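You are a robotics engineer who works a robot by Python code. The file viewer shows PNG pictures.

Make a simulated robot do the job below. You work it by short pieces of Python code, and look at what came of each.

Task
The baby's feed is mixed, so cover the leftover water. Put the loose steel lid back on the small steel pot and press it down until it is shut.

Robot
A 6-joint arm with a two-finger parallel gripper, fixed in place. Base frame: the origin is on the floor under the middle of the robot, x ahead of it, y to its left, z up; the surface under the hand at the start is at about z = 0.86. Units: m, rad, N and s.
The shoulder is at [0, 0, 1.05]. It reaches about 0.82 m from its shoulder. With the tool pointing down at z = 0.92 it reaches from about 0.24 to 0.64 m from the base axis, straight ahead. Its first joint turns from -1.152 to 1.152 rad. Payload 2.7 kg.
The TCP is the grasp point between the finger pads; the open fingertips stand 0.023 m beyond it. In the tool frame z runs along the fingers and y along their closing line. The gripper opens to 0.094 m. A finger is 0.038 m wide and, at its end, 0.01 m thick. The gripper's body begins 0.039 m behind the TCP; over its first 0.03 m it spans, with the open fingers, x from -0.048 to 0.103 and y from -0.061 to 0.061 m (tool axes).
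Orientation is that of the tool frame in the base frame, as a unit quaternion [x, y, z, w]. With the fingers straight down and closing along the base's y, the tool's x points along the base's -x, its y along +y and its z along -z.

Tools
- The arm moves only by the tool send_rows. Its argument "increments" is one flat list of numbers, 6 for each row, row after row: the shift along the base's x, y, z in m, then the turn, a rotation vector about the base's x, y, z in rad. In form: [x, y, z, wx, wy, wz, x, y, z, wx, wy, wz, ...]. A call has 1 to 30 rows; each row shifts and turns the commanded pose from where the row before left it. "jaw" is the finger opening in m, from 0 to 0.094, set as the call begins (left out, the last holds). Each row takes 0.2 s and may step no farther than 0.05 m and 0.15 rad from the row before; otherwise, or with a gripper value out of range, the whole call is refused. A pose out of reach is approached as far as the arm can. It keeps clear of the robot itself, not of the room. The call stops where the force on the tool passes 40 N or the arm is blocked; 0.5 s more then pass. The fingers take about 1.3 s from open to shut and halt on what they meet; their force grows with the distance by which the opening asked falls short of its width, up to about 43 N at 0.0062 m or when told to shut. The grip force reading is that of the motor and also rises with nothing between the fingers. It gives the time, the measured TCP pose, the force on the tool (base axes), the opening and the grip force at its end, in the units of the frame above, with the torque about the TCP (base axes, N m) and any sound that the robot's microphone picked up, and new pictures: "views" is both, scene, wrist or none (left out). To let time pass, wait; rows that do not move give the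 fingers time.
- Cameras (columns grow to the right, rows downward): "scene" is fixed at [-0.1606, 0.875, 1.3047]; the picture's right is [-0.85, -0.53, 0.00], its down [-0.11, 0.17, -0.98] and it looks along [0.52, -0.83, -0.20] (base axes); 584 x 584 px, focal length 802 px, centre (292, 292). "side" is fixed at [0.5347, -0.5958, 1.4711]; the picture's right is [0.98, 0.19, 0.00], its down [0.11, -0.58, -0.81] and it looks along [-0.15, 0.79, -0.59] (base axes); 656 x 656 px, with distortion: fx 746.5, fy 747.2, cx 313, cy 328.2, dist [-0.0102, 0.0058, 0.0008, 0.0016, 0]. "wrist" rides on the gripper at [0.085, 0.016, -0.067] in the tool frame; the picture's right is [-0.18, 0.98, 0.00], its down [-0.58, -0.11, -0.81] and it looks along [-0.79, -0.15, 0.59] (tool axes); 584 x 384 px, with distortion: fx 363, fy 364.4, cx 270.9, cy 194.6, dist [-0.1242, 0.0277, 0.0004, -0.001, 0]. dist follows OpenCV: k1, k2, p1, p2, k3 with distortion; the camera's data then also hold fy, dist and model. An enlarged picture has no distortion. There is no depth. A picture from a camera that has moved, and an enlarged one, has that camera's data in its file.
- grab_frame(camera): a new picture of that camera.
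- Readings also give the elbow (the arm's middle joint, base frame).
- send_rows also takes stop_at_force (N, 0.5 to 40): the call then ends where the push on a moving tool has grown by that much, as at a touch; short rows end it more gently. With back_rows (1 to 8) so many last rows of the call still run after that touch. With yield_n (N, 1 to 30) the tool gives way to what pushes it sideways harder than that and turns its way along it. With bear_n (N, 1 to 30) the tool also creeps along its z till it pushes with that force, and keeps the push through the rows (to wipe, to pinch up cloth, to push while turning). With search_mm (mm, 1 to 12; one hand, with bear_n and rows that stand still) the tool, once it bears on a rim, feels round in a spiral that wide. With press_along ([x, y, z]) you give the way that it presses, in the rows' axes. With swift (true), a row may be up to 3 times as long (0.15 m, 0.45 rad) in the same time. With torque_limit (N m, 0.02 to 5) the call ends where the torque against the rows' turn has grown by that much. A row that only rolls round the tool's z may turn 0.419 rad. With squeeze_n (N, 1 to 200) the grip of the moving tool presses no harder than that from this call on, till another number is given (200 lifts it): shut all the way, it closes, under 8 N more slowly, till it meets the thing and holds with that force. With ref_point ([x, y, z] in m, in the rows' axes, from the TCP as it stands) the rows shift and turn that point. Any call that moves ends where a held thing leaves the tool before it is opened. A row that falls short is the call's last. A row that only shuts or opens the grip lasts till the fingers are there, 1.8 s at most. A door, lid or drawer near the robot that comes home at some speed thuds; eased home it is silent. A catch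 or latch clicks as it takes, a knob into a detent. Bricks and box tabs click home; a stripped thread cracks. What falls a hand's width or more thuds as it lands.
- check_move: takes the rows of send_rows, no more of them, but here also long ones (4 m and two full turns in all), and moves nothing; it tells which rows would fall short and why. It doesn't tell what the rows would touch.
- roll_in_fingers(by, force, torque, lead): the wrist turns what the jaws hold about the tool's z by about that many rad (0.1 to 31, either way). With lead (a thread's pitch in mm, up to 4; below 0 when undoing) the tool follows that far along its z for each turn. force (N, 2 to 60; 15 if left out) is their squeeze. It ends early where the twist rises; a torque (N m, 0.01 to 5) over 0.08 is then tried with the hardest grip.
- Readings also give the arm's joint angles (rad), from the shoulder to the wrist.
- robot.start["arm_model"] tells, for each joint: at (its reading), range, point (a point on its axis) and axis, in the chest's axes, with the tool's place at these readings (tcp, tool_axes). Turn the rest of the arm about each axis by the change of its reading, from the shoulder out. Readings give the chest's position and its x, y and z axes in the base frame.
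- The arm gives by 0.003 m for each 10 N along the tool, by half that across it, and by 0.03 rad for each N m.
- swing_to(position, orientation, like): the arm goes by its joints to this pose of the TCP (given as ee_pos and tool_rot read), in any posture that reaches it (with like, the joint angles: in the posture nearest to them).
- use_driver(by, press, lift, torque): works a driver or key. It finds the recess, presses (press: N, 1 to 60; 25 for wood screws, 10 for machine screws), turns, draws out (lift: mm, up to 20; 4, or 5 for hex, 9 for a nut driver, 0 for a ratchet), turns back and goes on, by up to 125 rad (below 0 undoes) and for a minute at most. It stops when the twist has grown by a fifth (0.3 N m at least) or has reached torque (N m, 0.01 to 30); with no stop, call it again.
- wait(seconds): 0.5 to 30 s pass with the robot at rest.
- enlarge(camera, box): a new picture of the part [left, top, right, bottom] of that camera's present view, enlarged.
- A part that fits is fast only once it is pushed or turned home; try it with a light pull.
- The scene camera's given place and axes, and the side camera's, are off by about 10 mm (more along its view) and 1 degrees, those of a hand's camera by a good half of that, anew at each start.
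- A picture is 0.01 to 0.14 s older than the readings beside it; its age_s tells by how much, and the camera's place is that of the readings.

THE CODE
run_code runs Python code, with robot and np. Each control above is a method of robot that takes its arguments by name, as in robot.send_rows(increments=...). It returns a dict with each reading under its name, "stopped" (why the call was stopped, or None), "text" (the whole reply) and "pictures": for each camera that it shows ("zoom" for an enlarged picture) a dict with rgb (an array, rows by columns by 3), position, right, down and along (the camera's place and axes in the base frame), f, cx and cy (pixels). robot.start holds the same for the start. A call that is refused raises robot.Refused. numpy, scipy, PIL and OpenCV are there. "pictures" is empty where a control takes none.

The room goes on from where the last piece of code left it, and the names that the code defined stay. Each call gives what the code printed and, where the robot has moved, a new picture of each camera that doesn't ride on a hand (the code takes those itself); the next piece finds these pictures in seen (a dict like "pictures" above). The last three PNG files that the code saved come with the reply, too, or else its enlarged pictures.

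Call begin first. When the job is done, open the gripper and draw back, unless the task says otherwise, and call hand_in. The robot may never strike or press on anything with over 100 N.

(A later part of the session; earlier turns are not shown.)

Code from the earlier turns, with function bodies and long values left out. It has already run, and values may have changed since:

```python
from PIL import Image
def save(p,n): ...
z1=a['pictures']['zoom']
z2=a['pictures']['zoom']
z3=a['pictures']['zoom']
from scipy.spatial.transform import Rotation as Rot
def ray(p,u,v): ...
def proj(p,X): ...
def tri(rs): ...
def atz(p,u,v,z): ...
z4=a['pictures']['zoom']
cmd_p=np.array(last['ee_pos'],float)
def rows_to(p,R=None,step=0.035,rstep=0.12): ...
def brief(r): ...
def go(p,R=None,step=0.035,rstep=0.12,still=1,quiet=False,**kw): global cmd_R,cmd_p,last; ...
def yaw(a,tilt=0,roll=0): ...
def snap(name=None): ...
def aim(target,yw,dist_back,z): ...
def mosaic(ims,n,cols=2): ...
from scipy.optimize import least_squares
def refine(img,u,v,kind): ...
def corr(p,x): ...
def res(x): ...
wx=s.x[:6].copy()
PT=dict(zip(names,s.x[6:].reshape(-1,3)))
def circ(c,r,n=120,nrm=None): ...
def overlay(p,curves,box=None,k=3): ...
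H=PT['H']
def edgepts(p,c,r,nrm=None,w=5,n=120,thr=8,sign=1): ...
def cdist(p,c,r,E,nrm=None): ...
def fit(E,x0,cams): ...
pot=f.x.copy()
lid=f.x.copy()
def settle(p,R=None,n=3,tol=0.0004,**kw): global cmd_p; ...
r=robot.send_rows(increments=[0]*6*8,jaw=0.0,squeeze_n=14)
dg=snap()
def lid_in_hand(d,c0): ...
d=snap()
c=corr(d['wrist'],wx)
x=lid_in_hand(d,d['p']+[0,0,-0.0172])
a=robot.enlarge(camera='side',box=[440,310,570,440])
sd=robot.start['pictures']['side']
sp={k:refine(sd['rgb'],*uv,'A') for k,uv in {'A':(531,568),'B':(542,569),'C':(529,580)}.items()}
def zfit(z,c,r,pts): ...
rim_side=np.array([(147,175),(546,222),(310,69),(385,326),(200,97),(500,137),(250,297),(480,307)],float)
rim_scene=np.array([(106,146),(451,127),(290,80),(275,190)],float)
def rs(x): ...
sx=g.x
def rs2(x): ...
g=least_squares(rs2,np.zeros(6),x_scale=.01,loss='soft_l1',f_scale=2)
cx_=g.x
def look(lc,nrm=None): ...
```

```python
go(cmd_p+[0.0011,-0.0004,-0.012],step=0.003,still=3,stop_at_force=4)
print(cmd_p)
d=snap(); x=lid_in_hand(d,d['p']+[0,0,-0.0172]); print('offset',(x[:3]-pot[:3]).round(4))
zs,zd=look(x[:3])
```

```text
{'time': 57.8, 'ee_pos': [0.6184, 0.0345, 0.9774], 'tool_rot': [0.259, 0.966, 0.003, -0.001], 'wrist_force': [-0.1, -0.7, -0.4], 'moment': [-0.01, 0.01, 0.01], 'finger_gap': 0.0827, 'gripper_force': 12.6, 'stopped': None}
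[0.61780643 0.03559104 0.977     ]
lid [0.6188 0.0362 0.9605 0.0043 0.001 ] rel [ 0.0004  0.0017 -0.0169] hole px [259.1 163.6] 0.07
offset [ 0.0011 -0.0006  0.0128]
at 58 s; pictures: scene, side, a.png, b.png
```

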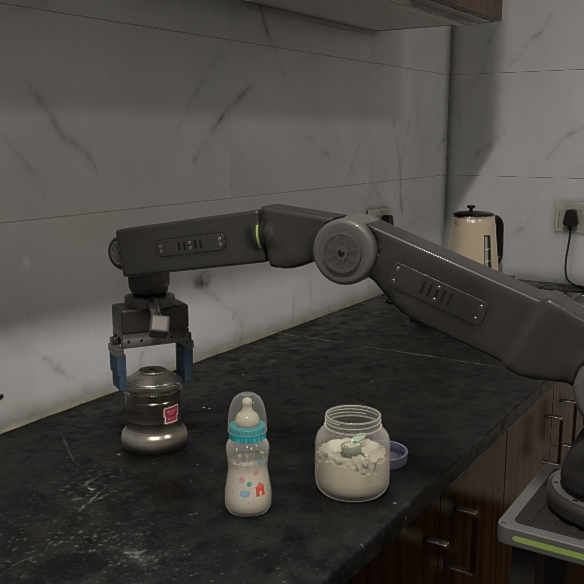

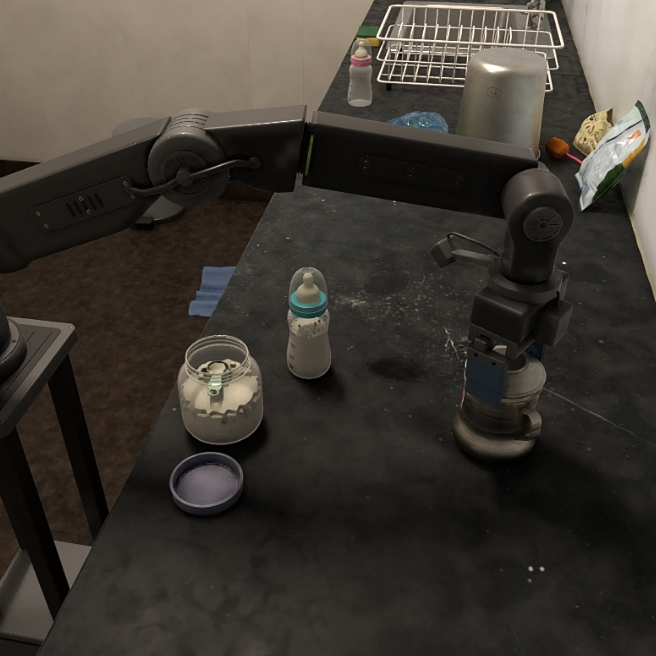

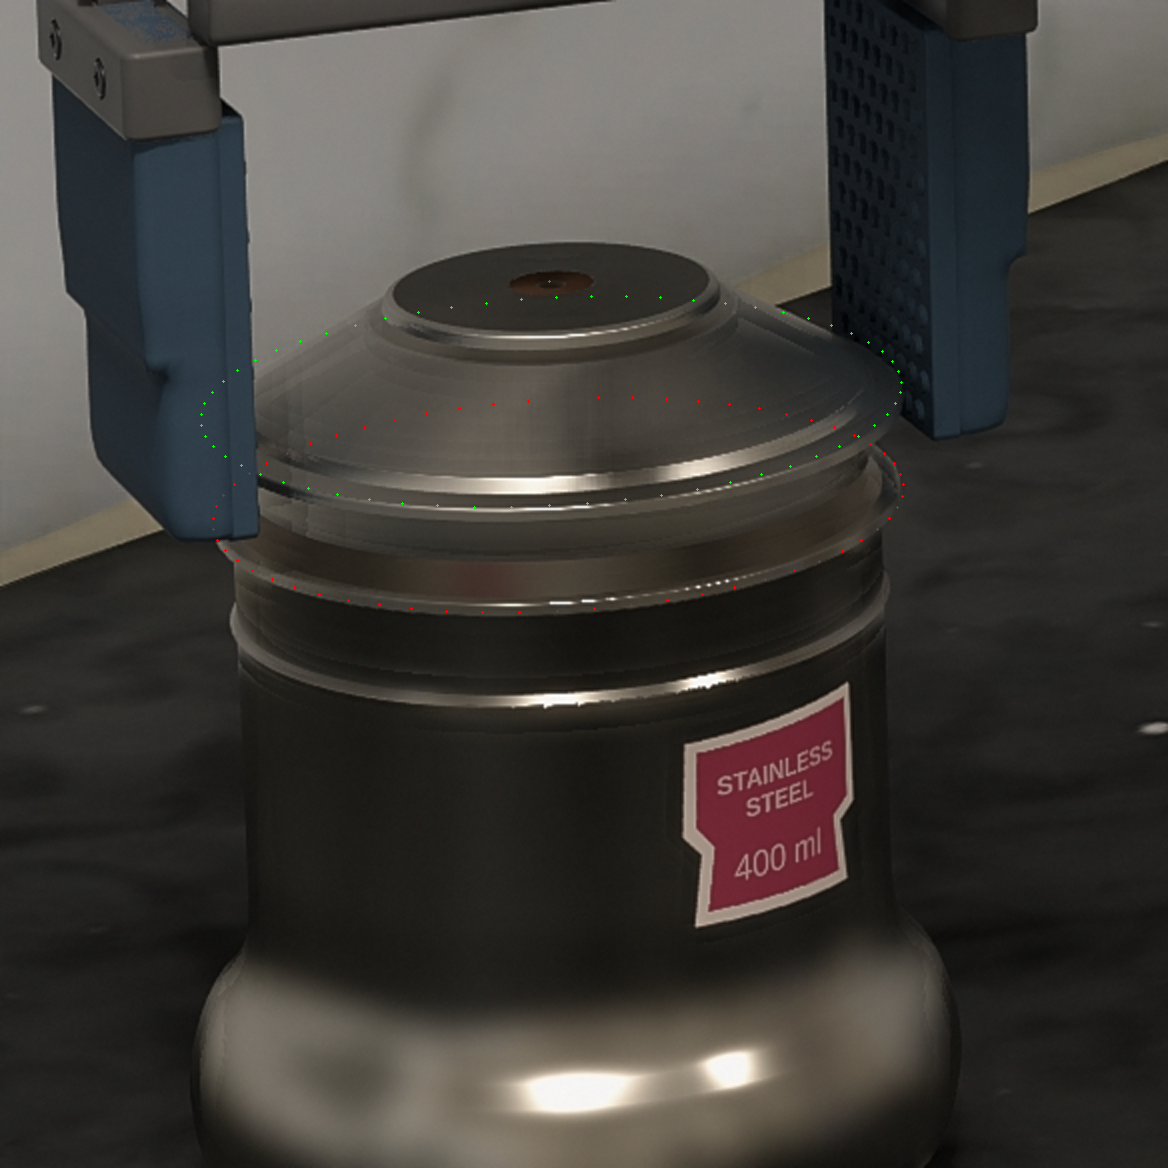

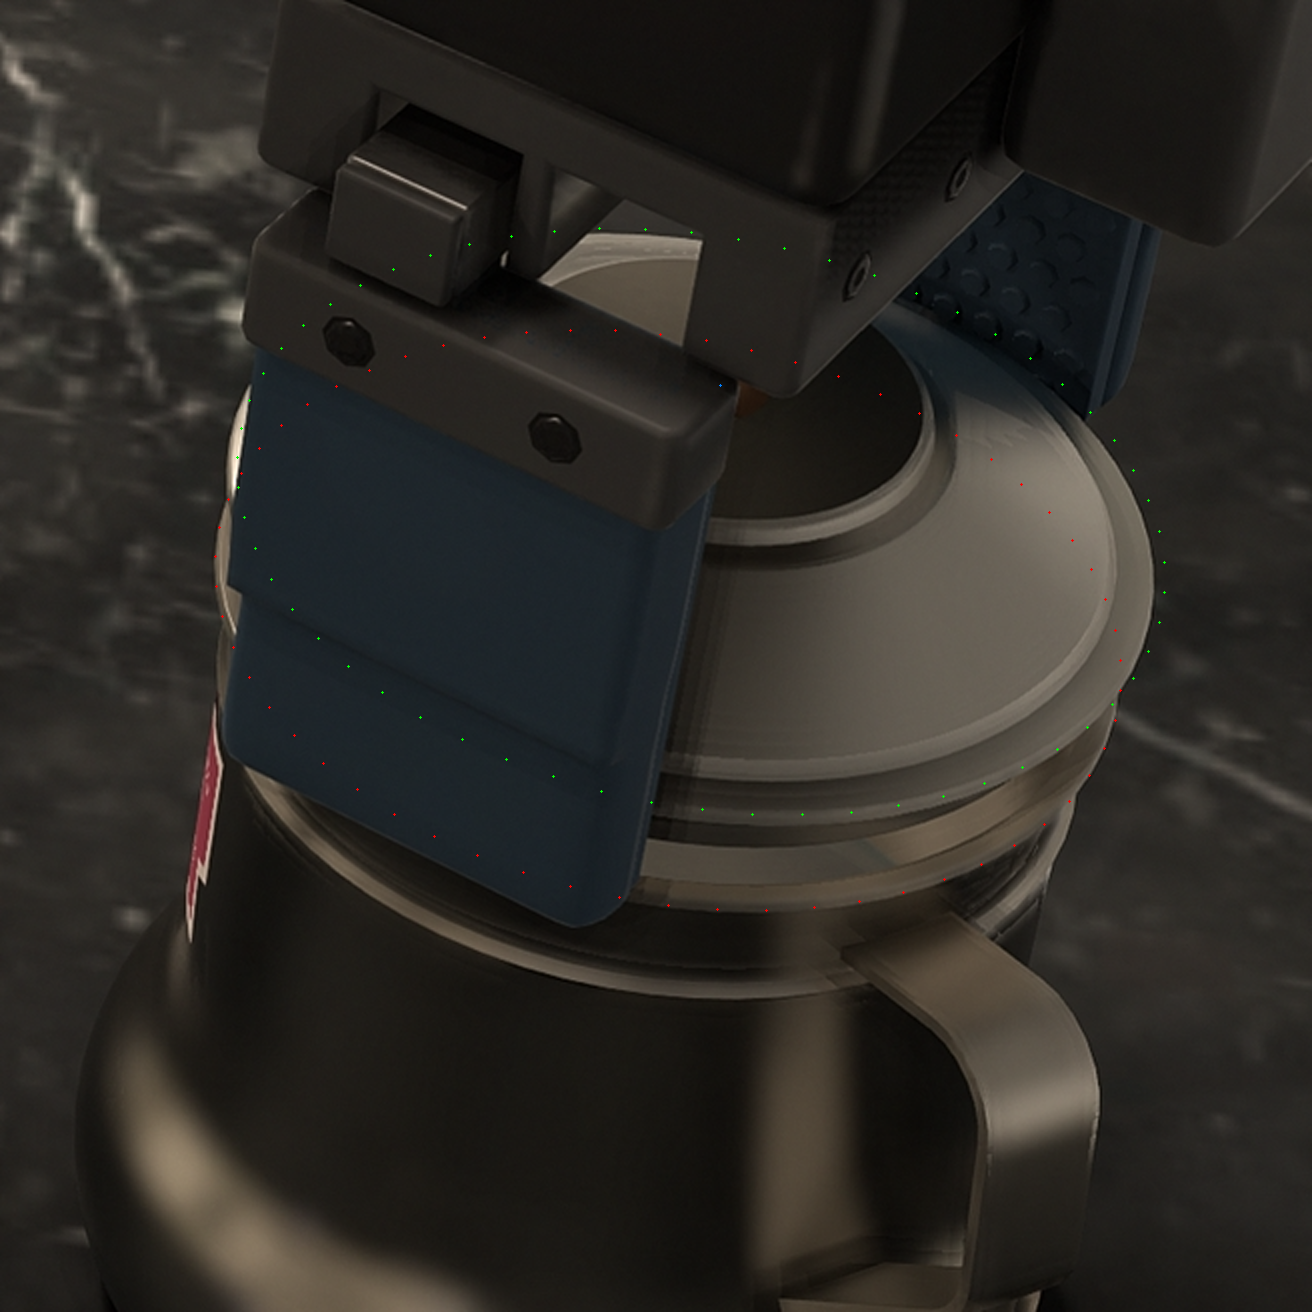

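```python
r=go(cmd_p+[0,0,-0.011],step=0.001,still=3,stop_at_force=4)
print(r['text'])
d=snap(); x=lid_in_hand(d,d['p']+[0,0,-0.0172]); print('offset',(x[:3]-pot[:3]).round(4))
zs,zd=look([pot[0],pot[1],x[2]]); save(d['wrist'],'c.png')
```

```text
{'time': 61.1, 'ee_pos': [0.6176, 0.0348, 0.9668], 'tool_rot': [0.258, 0.966, 0.001, 0.0], 'wrist_force': [0.3, -0.1, 2.6], 'moment': [-0.01, 0.0, -0.07], 'finger_gap': 0.0827, 'gripper_force': 12.1, 'stopped': None}
time: 61.1
ee_pos: [0.6176, 0.0348, 0.9668]
tool_rot: [0.258, 0.966, 0.001, 0.0]
wrist_force: [0.3, -0.1, 2.6]
mean force: [0.66, -0.07, 2.27]
moment: [-0.01, 0.0, -0.07]
finger_gap: 0.0827
gripper_force: 12.1
joint angles: [-0.134, 1.093, 0.0, 0.67, 0.002, 1.379, 0.656]
elbow: [0.2928, 0.0407, 1.1718]
joints allow a turn about the tool's z of: [2.269, -3.665]
chest position: [-0.0003, -0.0001, 1.0502]
chest axes: [[1.0, 0.0, 0.0], [0.0, 1.0, 0.0], [0.0, 0.0, 1.0]]
lid [0.6169 0.0357 0.95   0.0025 0.0012] rel [-0.0007  0.0009 -0.0168] hole px [259.1 163.7] 0.12
offset [-0.0007 -0.0011  0.0023]
at 62 s; pictures: scene, side, a.png, b.png, c.png
```

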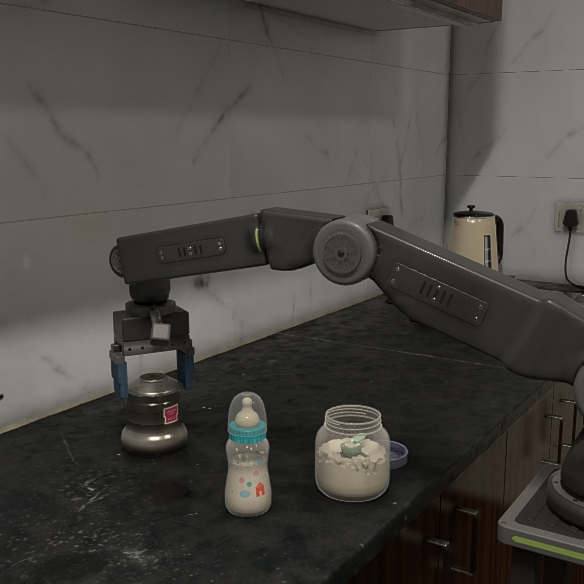

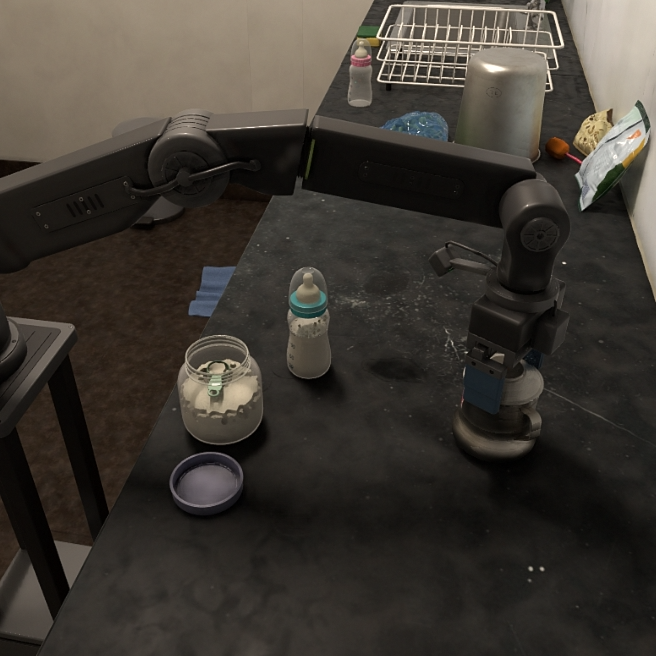

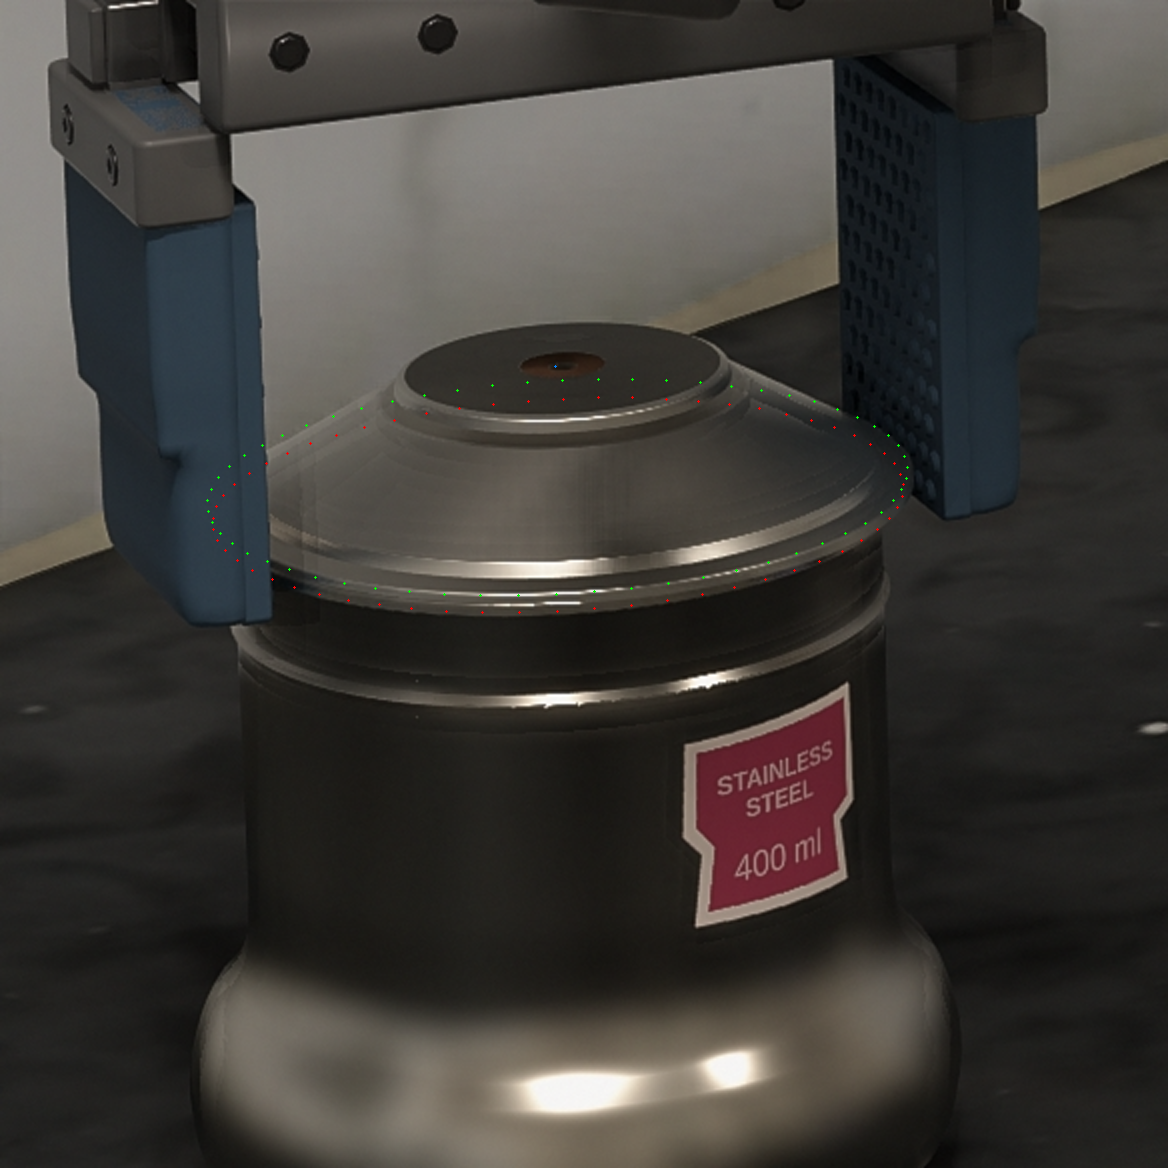

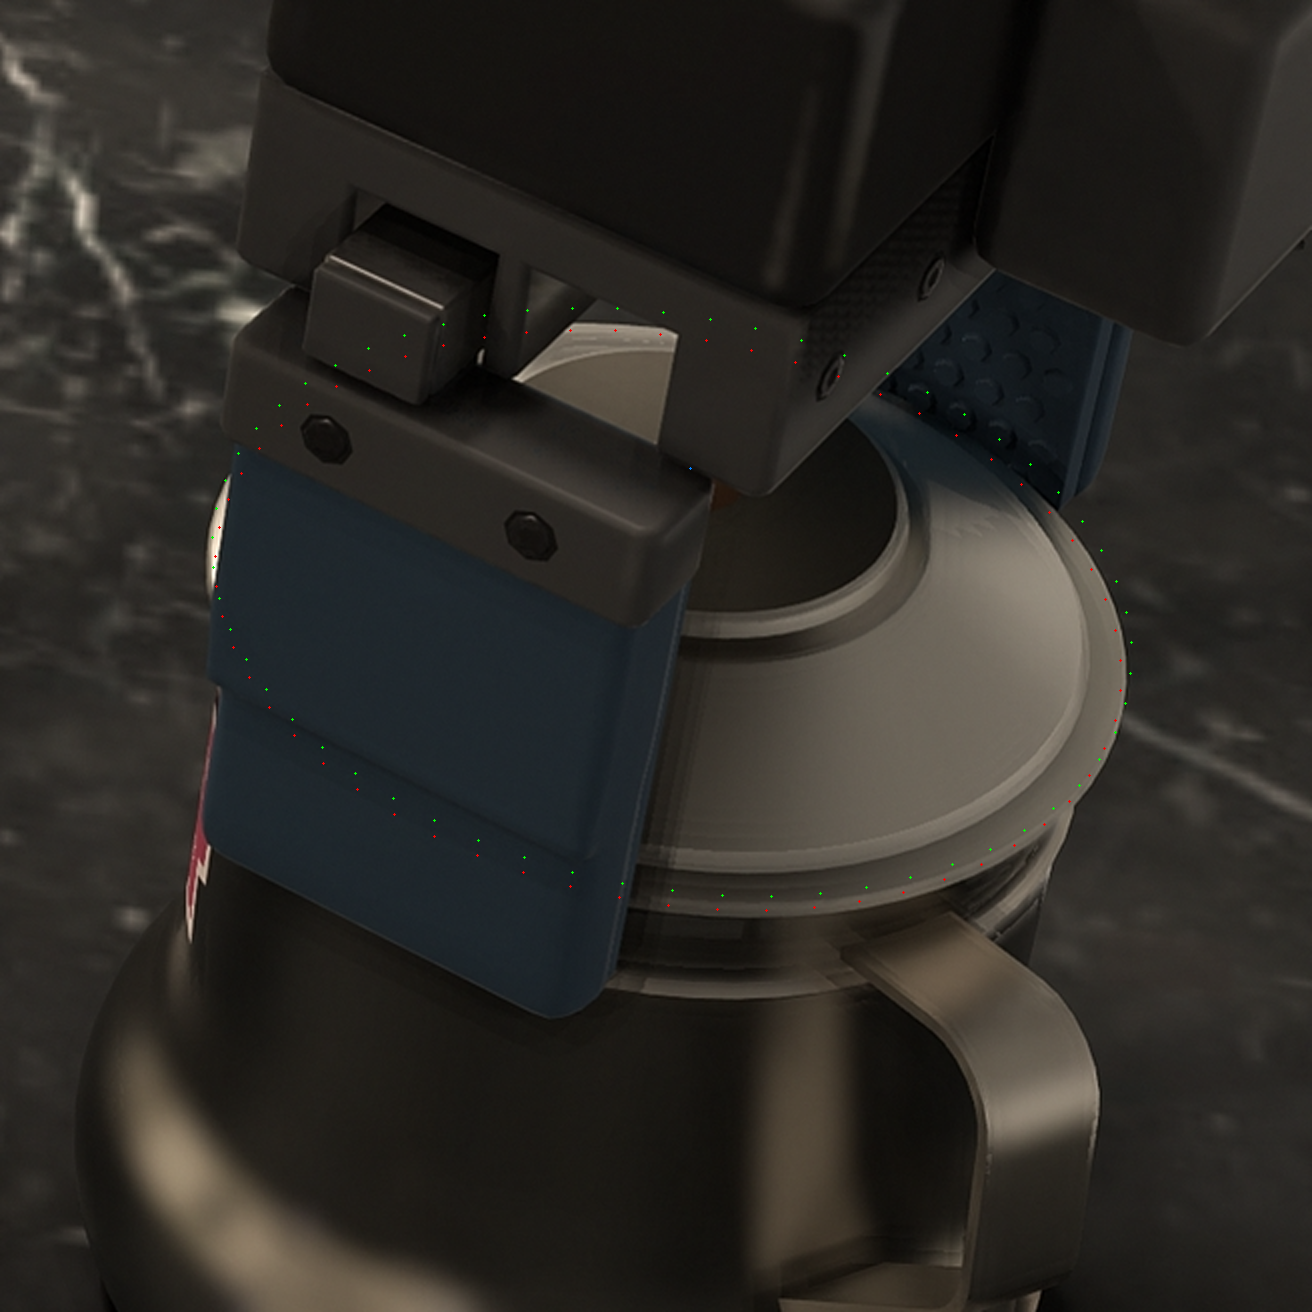

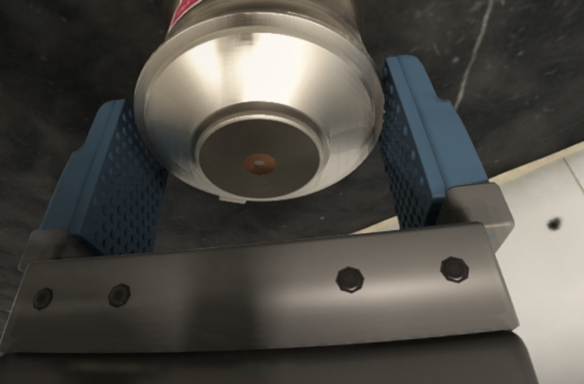

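```python
go(cmd_p+[0.0004,0.0007,0],still=3,stop_at_force=4)
r=robot.send_rows(increments=[0]*6*5,jaw=0.094); last=r; brief(r)
go(cmd_p+[0,0,0.045],step=0.006,still=2)
zs0,zd0=look([pot[0],pot[1],0.950])
save(zs0,'a.png'); save(zd0,'b.png')
r=robot.send_rows(increments=[0]*6*8,jaw=0.012,squeeze_n=200); last=r; brief(r)
d=snap('c.png')
```

```text
{'time': 62.8, 'ee_pos': [0.6177, 0.0355, 0.9672], 'tool_rot': [0.258, 0.966, 0.001, -0.001], 'wrist_force': [-1.3, -1.8, 3.1], 'moment': [-0.02, -0.01, -0.03], 'finger_gap': 0.0827, 'gripper_force': 11.9, 'stopped': None}
{'time': 64.5, 'ee_pos': [0.6187, 0.0358, 0.966], 'tool_rot': [0.258, 0.966, 0.001, -0.001], 'wrist_force': [0.5, -0.2, -0.1], 'moment': [-0.02, 0.0, 0.01], 'finger_gap': 0.0939, 'gripper_force': 0.0, 'stopped': None}
{'time': 66.6, 'ee_pos': [0.6191, 0.036, 1.0093], 'tool_rot': [0.258, 0.966, 0.001, -0.001], 'wrist_force': [-0.6, 0.8, 0.9], 'moment': [-0.01, 0.03, -0.02], 'finger_gap': 0.0939, 'gripper_force': 0.1, 'stopped': None}
{'time': 69.8, 'ee_pos': [0.6191, 0.0359, 1.0093], 'tool_rot': [0.258, 0.966, 0.001, -0.001], 'wrist_force': [-0.4, -0.3, 0.9], 'moment': [0.01, 0.02, 0.0], 'finger_gap': 0.0126, 'gripper_force': 0.1, 'stopped': None}
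at 70 s; pictures: scene, side, a.png, b.png, c.png
```

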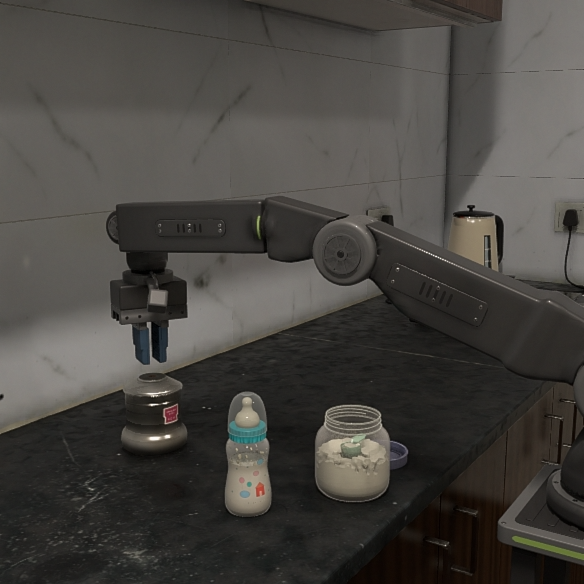

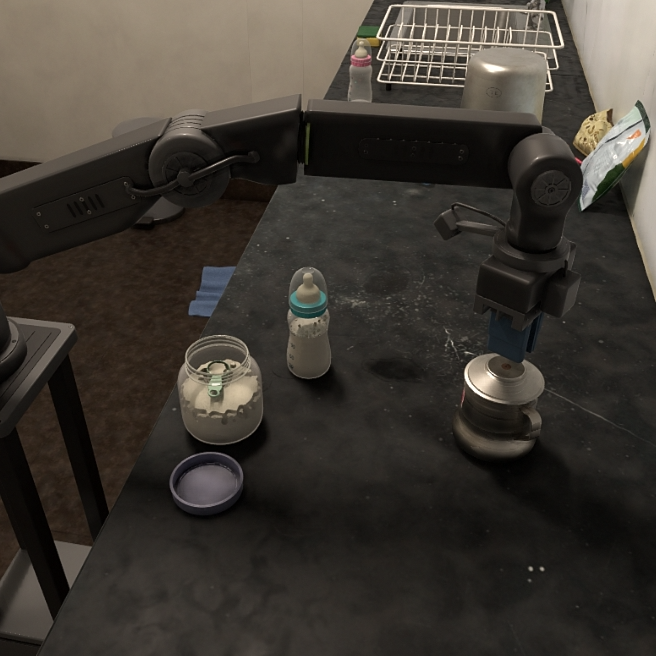

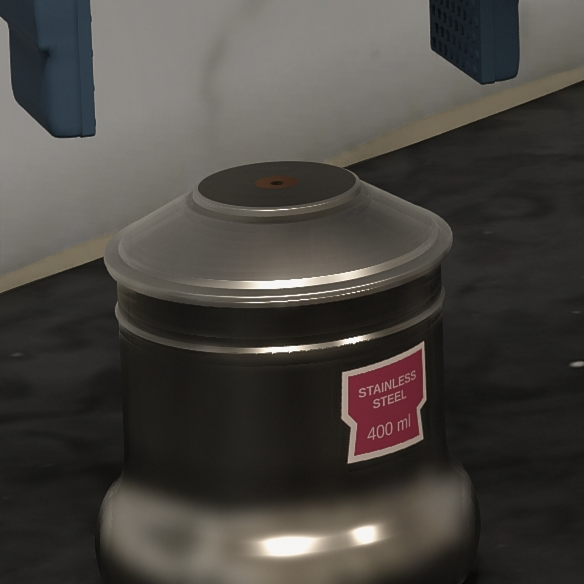

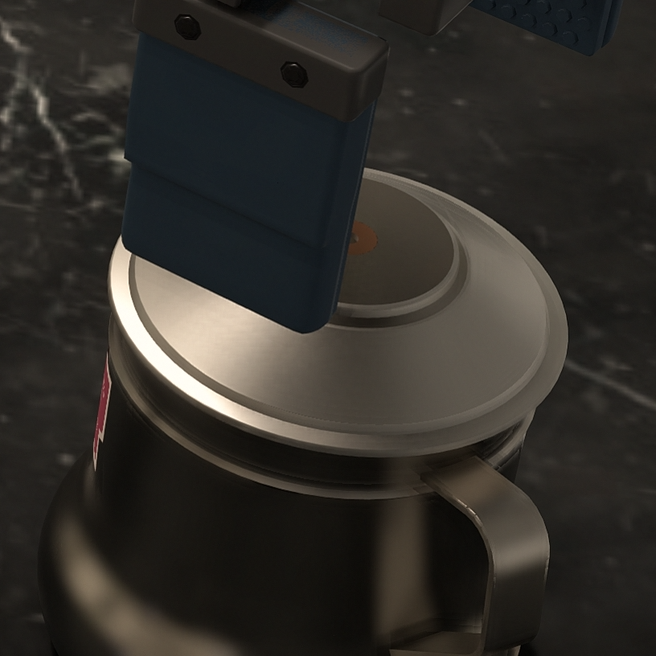

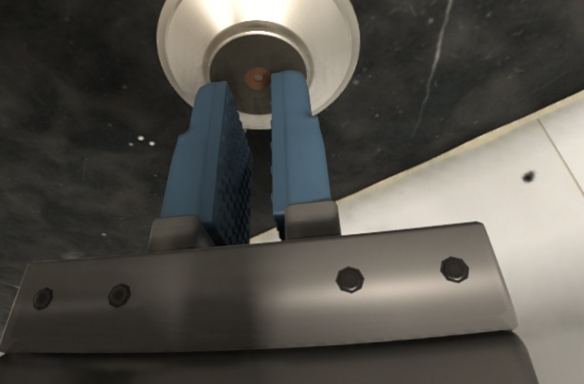

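```python
go([0.6176,0.0364,0.995],step=0.005,still=3,jaw=0.006)
r=go(cmd_p+[0,0,-0.008],step=0.001,still=3,stop_at_force=4)
for k in range(8):
    r=go(cmd_p+[0,0,-0.0012],step=0.0006,still=3,quiet=True)
    ex=[l for l in r['text'].split('\n') if not l.startswith(('joint','elbow','chest','time','finger','gripper','wrist_force','tool_rot'))]
    print(cmd_p.round(4),ex)
    if r['stopped'] or r['wrist_force'][2]>24: break
zs,zd=look([pot[0],pot[1],0.950]); save(zs,'a.png'); save(zd,'b.png')
```

```text
{'time': 71.3, 'ee_pos': [0.6201, 0.0371, 0.9962], 'tool_rot': [0.258, 0.966, 0.001, -0.001], 'wrist_force': [-0.1, 0.5, 0.6], 'moment': [-0.05, -0.03, 0.0], 'finger_gap': 0.0053, 'gripper_force': 0.0, 'stopped': None}
time: 74.0
ee_pos: [0.6186, 0.0352, 0.9866]
tool_rot: [0.258, 0.966, 0.001, -0.001]
wrist_force: [-0.6, 0.2, 1.4]
moment: [-0.01, 0.0, 0.02]
finger_gap: 0.0053
gripper_force: 0.1
joint angles: [-0.136, 1.094, 0.0, 0.602, 0.002, 1.447, 0.658]
elbow: [0.2966, 0.0396, 1.1721]
joints allow a turn about the tool's z of: [2.269, -3.665]
chest position: [-0.0003, -0.0001, 1.0502]
chest axes: [[1.0, 0.0, 0.0], [0.0, 1.0, 0.0], [0.0, 0.0, 1.0]]
stopped in row 10: the force on the tool changed by as much as was asked; the commanded pose now lies on the row's line, as far along as the tool got
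{'time': 74.0, 'ee_pos': [0.6186, 0.0352, 0.9866], 'tool_rot': [0.258, 0.966, 0.001, -0.001], 'wrist_force': [-0.6, 0.2, 1.4], 'moment': [-0.01, 0.0, 0.02], 'finger_gap': 0.0053, 'gripper_force': 0.1, 'stopped': "stopped in row 10: the force on the tool changed by as much as was asked; the commanded pose now lies on the row's line, as far along as the tool got"}
[0.6186 0.0352 0.9854] ['ee_pos: [0.6187, 0.0351, 0.9866]', 'mean force: [-0.1, 0.2, 0.44]', 'moment: [-0.07, -0.04, -0.01]']
[0.6186 0.0352 0.9842] ['ee_pos: [0.6187, 0.0351, 0.9865]', 'mean force: [-0.91, 0.06, 4.17]', 'moment: [-0.04, -0.01, 0.05]']
[0.6186 0.0352 0.983 ] ['ee_pos: [0.6187, 0.0351, 0.9865]', 'mean force: [-0.91, 0.19, 5.73]', 'moment: [-0.05, 0.01, -0.03]']
[0.6186 0.0352 0.9818] ['ee_pos: [0.6187, 0.0351, 0.9865]', 'mean force: [-1.33, 0.29, 7.39]', 'moment: [-0.02, 0.03, -0.01]']
[0.6186 0.0352 0.9806] ['ee_pos: [0.6187, 0.0351, 0.9865]', 'mean force: [-1.42, 0.24, 10.73]', 'moment: [-0.02, 0.1, 0.01]']
[0.6186 0.0352 0.9794] ['ee_pos: [0.6188, 0.0351, 0.9865]', 'mean force: [-1.99, 0.58, 13.14]', 'moment: [0.0, 0.15, -0.07]']
[0.6186 0.0352 0.9782] ['ee_pos: [0.6188, 0.0351, 0.9865]', 'mean force: [-1.52, 0.54, 13.29]', 'moment: [-0.01, 0.17, -0.03]']
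[0.6186 0.0352 0.977 ] ['ee_pos: [0.6188, 0.0351, 0.9865]', 'mean force: [-1.55, 0.86, 15.04]', 'moment: [0.02, 0.18, 0.02]']
at 84 s; pictures: scene, side, a.png, b.png
```

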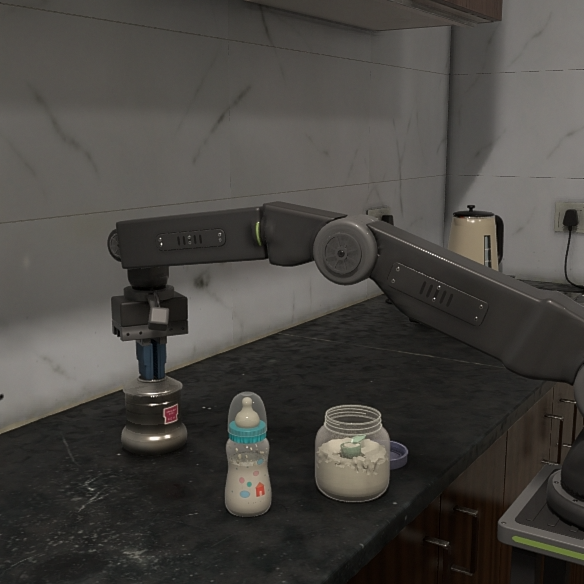

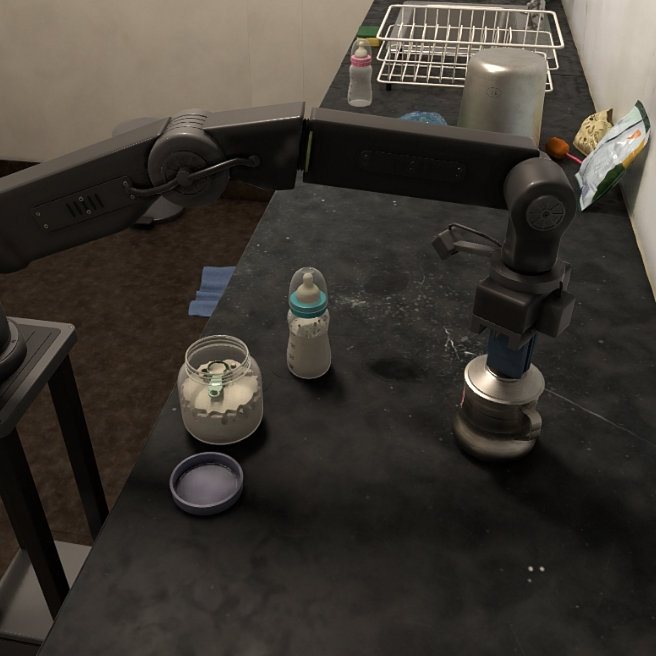

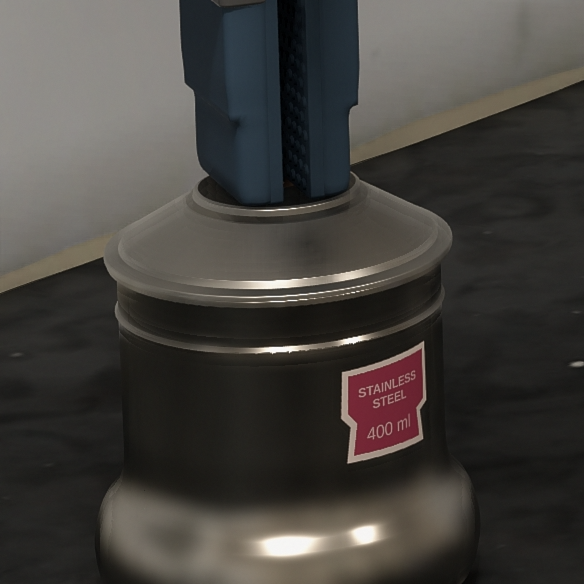

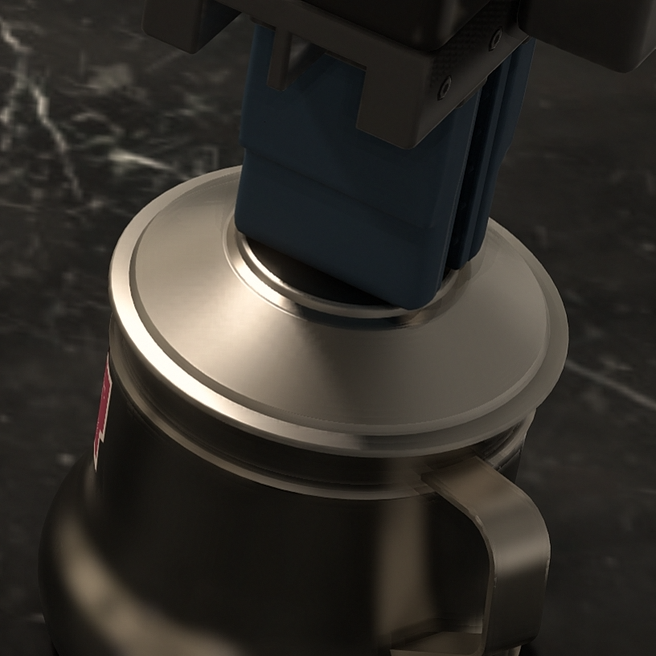

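```python
for k in range(10):
    r=go(cmd_p+[0,0,-0.0012],step=0.0006,still=3,quiet=True)
    ex=[l for l in r['text'].split('\n') if not l.startswith(('joint','elbow','chest','time','finger','gripper','wrist_force'))]
    print(cmd_p.round(4),ex)
    if r['stopped'] or r['wrist_force'][2]>29: break
zs,zd=look([pot[0],pot[1],0.950]); save(zs,'a.png'); save(zd,'b.png')
```

```text
[0.6186 0.0352 0.9758] ['ee_pos: [0.6188, 0.0351, 0.9865]', 'tool_rot: [0.258, 0.966, 0.001, 0.001]', 'mean force: [-2.09, 0.44, 16.8]', 'moment: [-0.01, 0.21, -0.01]']
[0.6186 0.0352 0.9746] ['ee_pos: [0.6188, 0.0351, 0.9865]', 'tool_rot: [0.258, 0.966, 0.002, 0.001]', 'mean force: [-2.26, 0.64, 19.9]', 'moment: [0.02, 0.23, -0.01]']
[0.6186 0.0352 0.9734] ['ee_pos: [0.6189, 0.0351, 0.9865]', 'tool_rot: [0.258, 0.966, 0.002, 0.001]', 'mean force: [-2.39, 0.54, 21.57]', 'moment: [0.02, 0.3, 0.0]']
[0.6186 0.0352 0.9722] ['ee_pos: [0.619, 0.0352, 0.9865]', 'tool_rot: [0.258, 0.966, 0.001, 0.001]', 'mean force: [-3.6, -1.74, 21.55]', 'moment: [-0.05, 0.27, -0.02]']
[0.6186 0.0352 0.971 ] ['ee_pos: [0.6189, 0.0352, 0.9865]', 'tool_rot: [0.258, 0.966, 0.002, 0.002]', 'mean force: [-0.72, -1.06, 22.78]', 'moment: [0.01, 0.27, 0.03]']
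[0.6186 0.0352 0.9698] ['ee_pos: [0.6189, 0.0352, 0.9865]', 'tool_rot: [0.258, 0.966, 0.002, 0.001]', 'mean force: [-2.66, 0.49, 26.15]', 'moment: [0.01, 0.33, -0.04]']
[0.6186 0.0352 0.9686] ['ee_pos: [0.619, 0.0352, 0.9865]', 'tool_rot: [0.258, 0.966, 0.003, 0.002]', 'mean force: [-3.27, 0.63, 29.66]', 'moment: [0.01, 0.39, 0.01]']
at 91 s; pictures: scene, side, a.png, b.png
```

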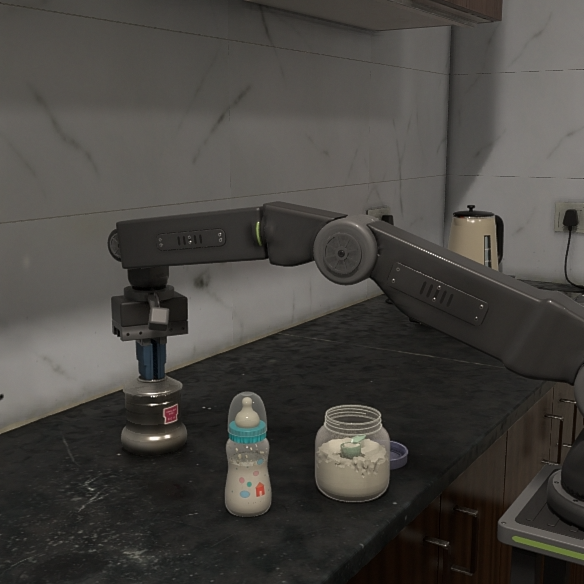

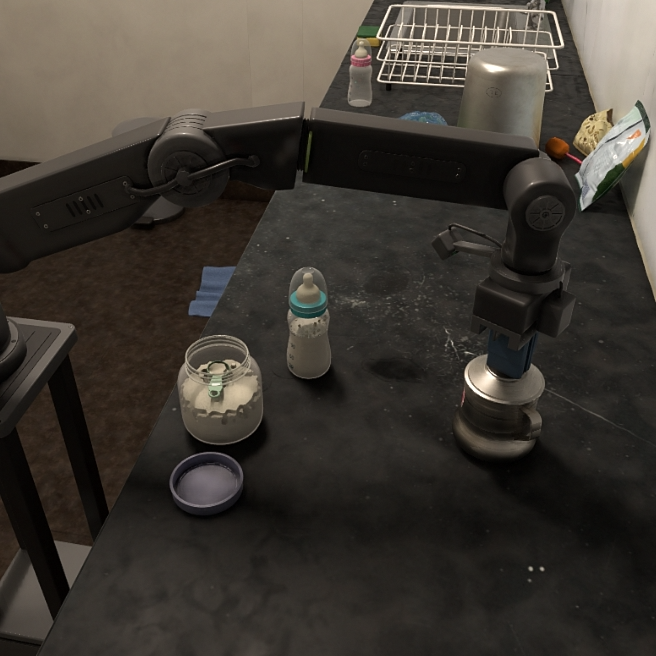

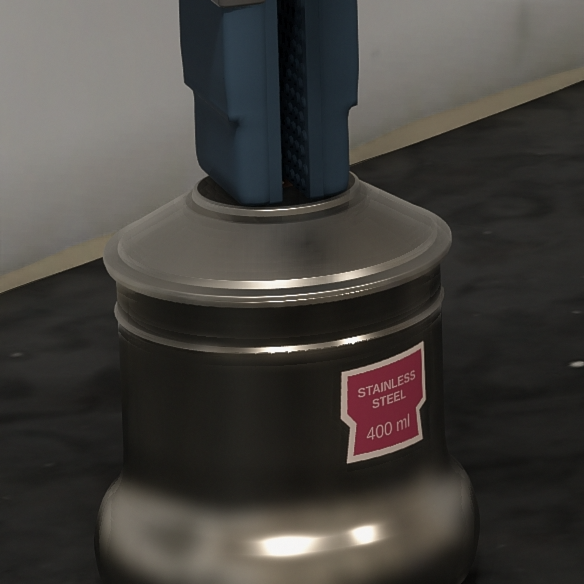

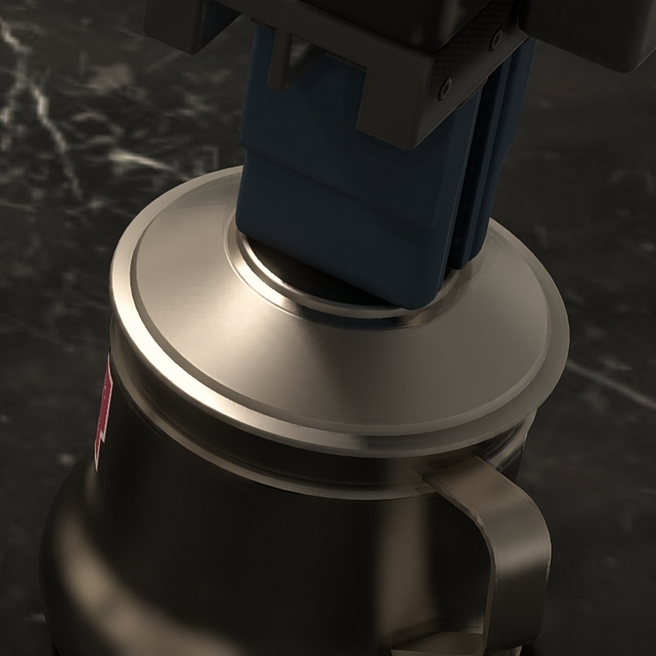

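```python
go([0.6186,0.0356,0.990],step=0.002,still=1)
go([0.6180,0.0362,1.005],step=0.005,still=1)
r=robot.send_rows(increments=[0]*6*8,jaw=0.094); last=r; brief(r)
d=snap('c.png'); c=corr(d['wrist'],wx)
e=edgepts(c,[pot[0],pot[1],0.949],lid[3],w=4)
g=least_squares(lambda x:cdist(c,[x[0],x[1],0.949],x[2],e),[pot[0],pot[1],lid[3]],loss='cauchy',f_scale=.7,x_scale=.001); print(g.x.round(4))
go([0.6180,0.0362,0.9695],step=0.004,still=3,stop_at_force=4)
zs1,zd1=look([pot[0],pot[1],0.949]); save(zs1,'a.png'); save(zd1,'b.png')
```

```text
{'time': 93.9, 'ee_pos': [0.6192, 0.0352, 0.9896], 'tool_rot': [0.258, 0.966, 0.001, -0.002], 'wrist_force': [-1.7, 0.2, -0.8], 'moment': [-0.03, 0.0, 0.01], 'finger_gap': 0.0053, 'gripper_force': 0.0, 'stopped': None}
{'time': 95.4, 'ee_pos': [0.6178, 0.0374, 1.0066], 'tool_rot': [0.258, 0.966, 0.001, -0.001], 'wrist_force': [1.2, 0.1, -0.8], 'moment': [-0.01, 0.01, -0.03], 'finger_gap': 0.0053, 'gripper_force': 0.1, 'stopped': None}
{'time': 98.4, 'ee_pos': [0.6178, 0.0374, 1.0064], 'tool_rot': [0.258, 0.966, 0.001, -0.001], 'wrist_force': [0.5, 0.1, 0.6], 'moment': [0.01, -0.02, 0.0], 'finger_gap': 0.0939, 'gripper_force': 0.1, 'stopped': None}
[0.6182 0.0364 0.0423]
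{'time': 101.0, 'ee_pos': [0.6194, 0.0361, 0.9706], 'tool_rot': [0.258, 0.966, 0.001, -0.001], 'wrist_force': [0.4, 0.2, 0.2], 'moment': [-0.05, -0.01, 0.0], 'finger_gap': 0.0939, 'gripper_force': 0.0, 'stopped': None}
at 101 s; pictures: scene, side, c.png, a.png, b.png
```

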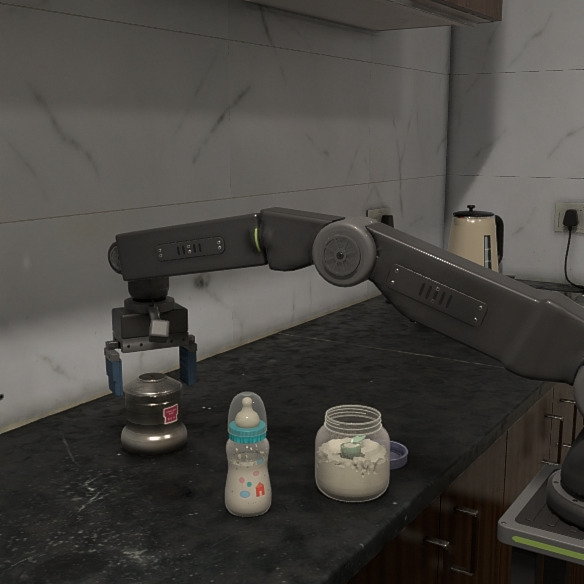

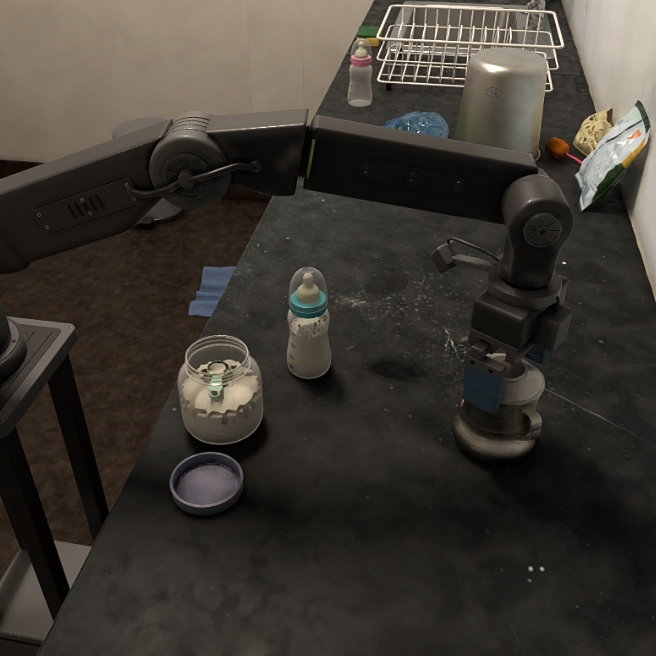

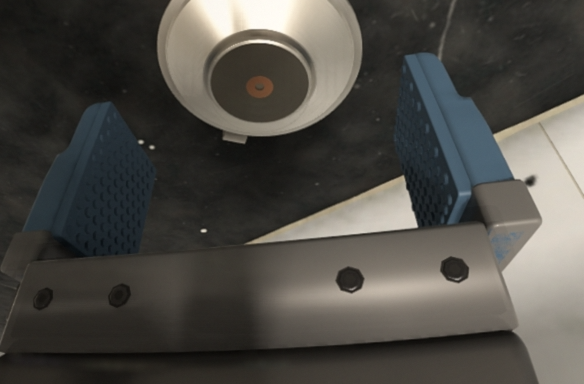

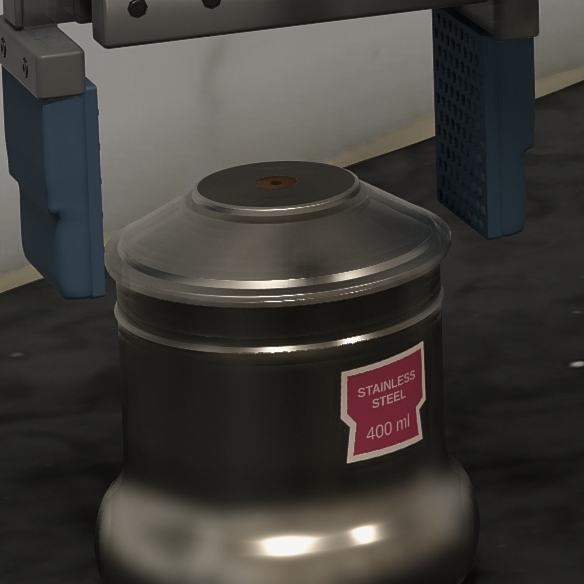

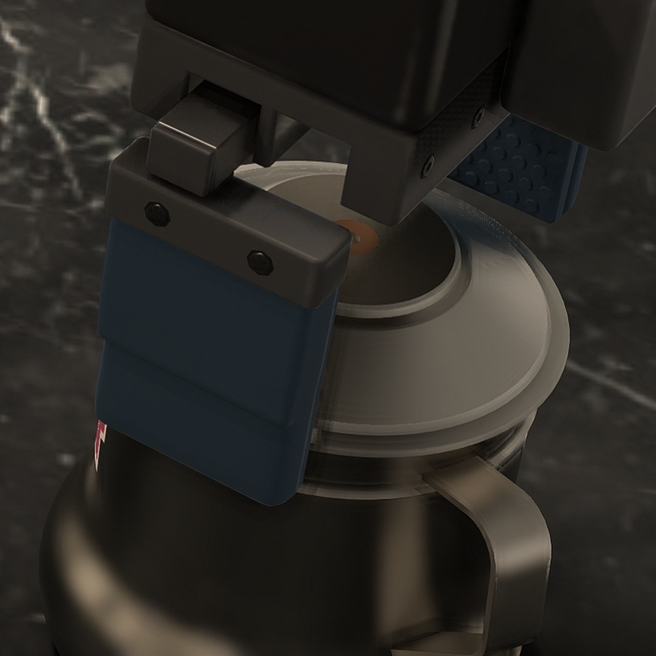

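```python
def short(r): print(cmd_p.round(4),[l for l in r['text'].split('\n') if not l.startswith(('joint','elbow','chest','time','wrist_force','tool_rot'))])
go(cmd_p+[0,0,-0.0008],still=2,quiet=True)
r=robot.send_rows(increments=[0]*6*8,jaw=0.0,squeeze_n=8); last=r; short(r)
zs1,zd1=look([pot[0],pot[1],0.949])
for k in range(4):
    r=go(cmd_p+[0,0,0.001],step=0.0005,still=4,quiet=True); short(r)
    if r['stopped'] or r['wrist_force'][2]<-3: break
zs2,zd2=look([pot[0],pot[1],0.949]); mosaic([zs1['rgb'],zs2['rgb']],'a.png'); mosaic([zd1['rgb'],zd2['rgb']],'b.png')
```

```text
[0.618  0.0362 0.9687] ['ee_pos: [0.6185, 0.0361, 0.9697]', 'mean force: [-0.16, -0.1, 0.11]', 'moment: [0.02, -0.02, 0.02]', 'finger_gap: 0.0827', 'gripper_force: 9.4']
[0.618  0.0362 0.9697] ['ee_pos: [0.6192, 0.0349, 0.97]', 'mean force: [-0.04, 0.01, 0.27]', 'moment: [-0.01, -0.01, 0.02]', 'finger_gap: 0.0827', 'gripper_force: 9.6', 'heard: pop']
[0.618  0.0362 0.9707] ['ee_pos: [0.6186, 0.035, 0.9727]', 'mean force: [-0.08, 0.26, -0.04]', 'moment: [0.0, -0.01, 0.01]', 'finger_gap: 0.0827', 'gripper_force: 9.7']
[0.618  0.0362 0.9717] ['ee_pos: [0.6177, 0.0369, 0.9733]', 'mean force: [-0.07, 0.03, -0.31]', 'moment: [-0.01, 0.04, 0.0]', 'finger_gap: 0.0827', 'gripper_force: 9.9']
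[0.618  0.0362 0.9727] ['ee_pos: [0.6187, 0.0352, 0.9728]', 'mean force: [0.13, -0.03, -0.45]', 'moment: [0.04, -0.01, 0.02]', 'finger_gap: 0.0827', 'gripper_force: 9.5']
at 111 s; pictures: scene, side, a.png, b.png
```

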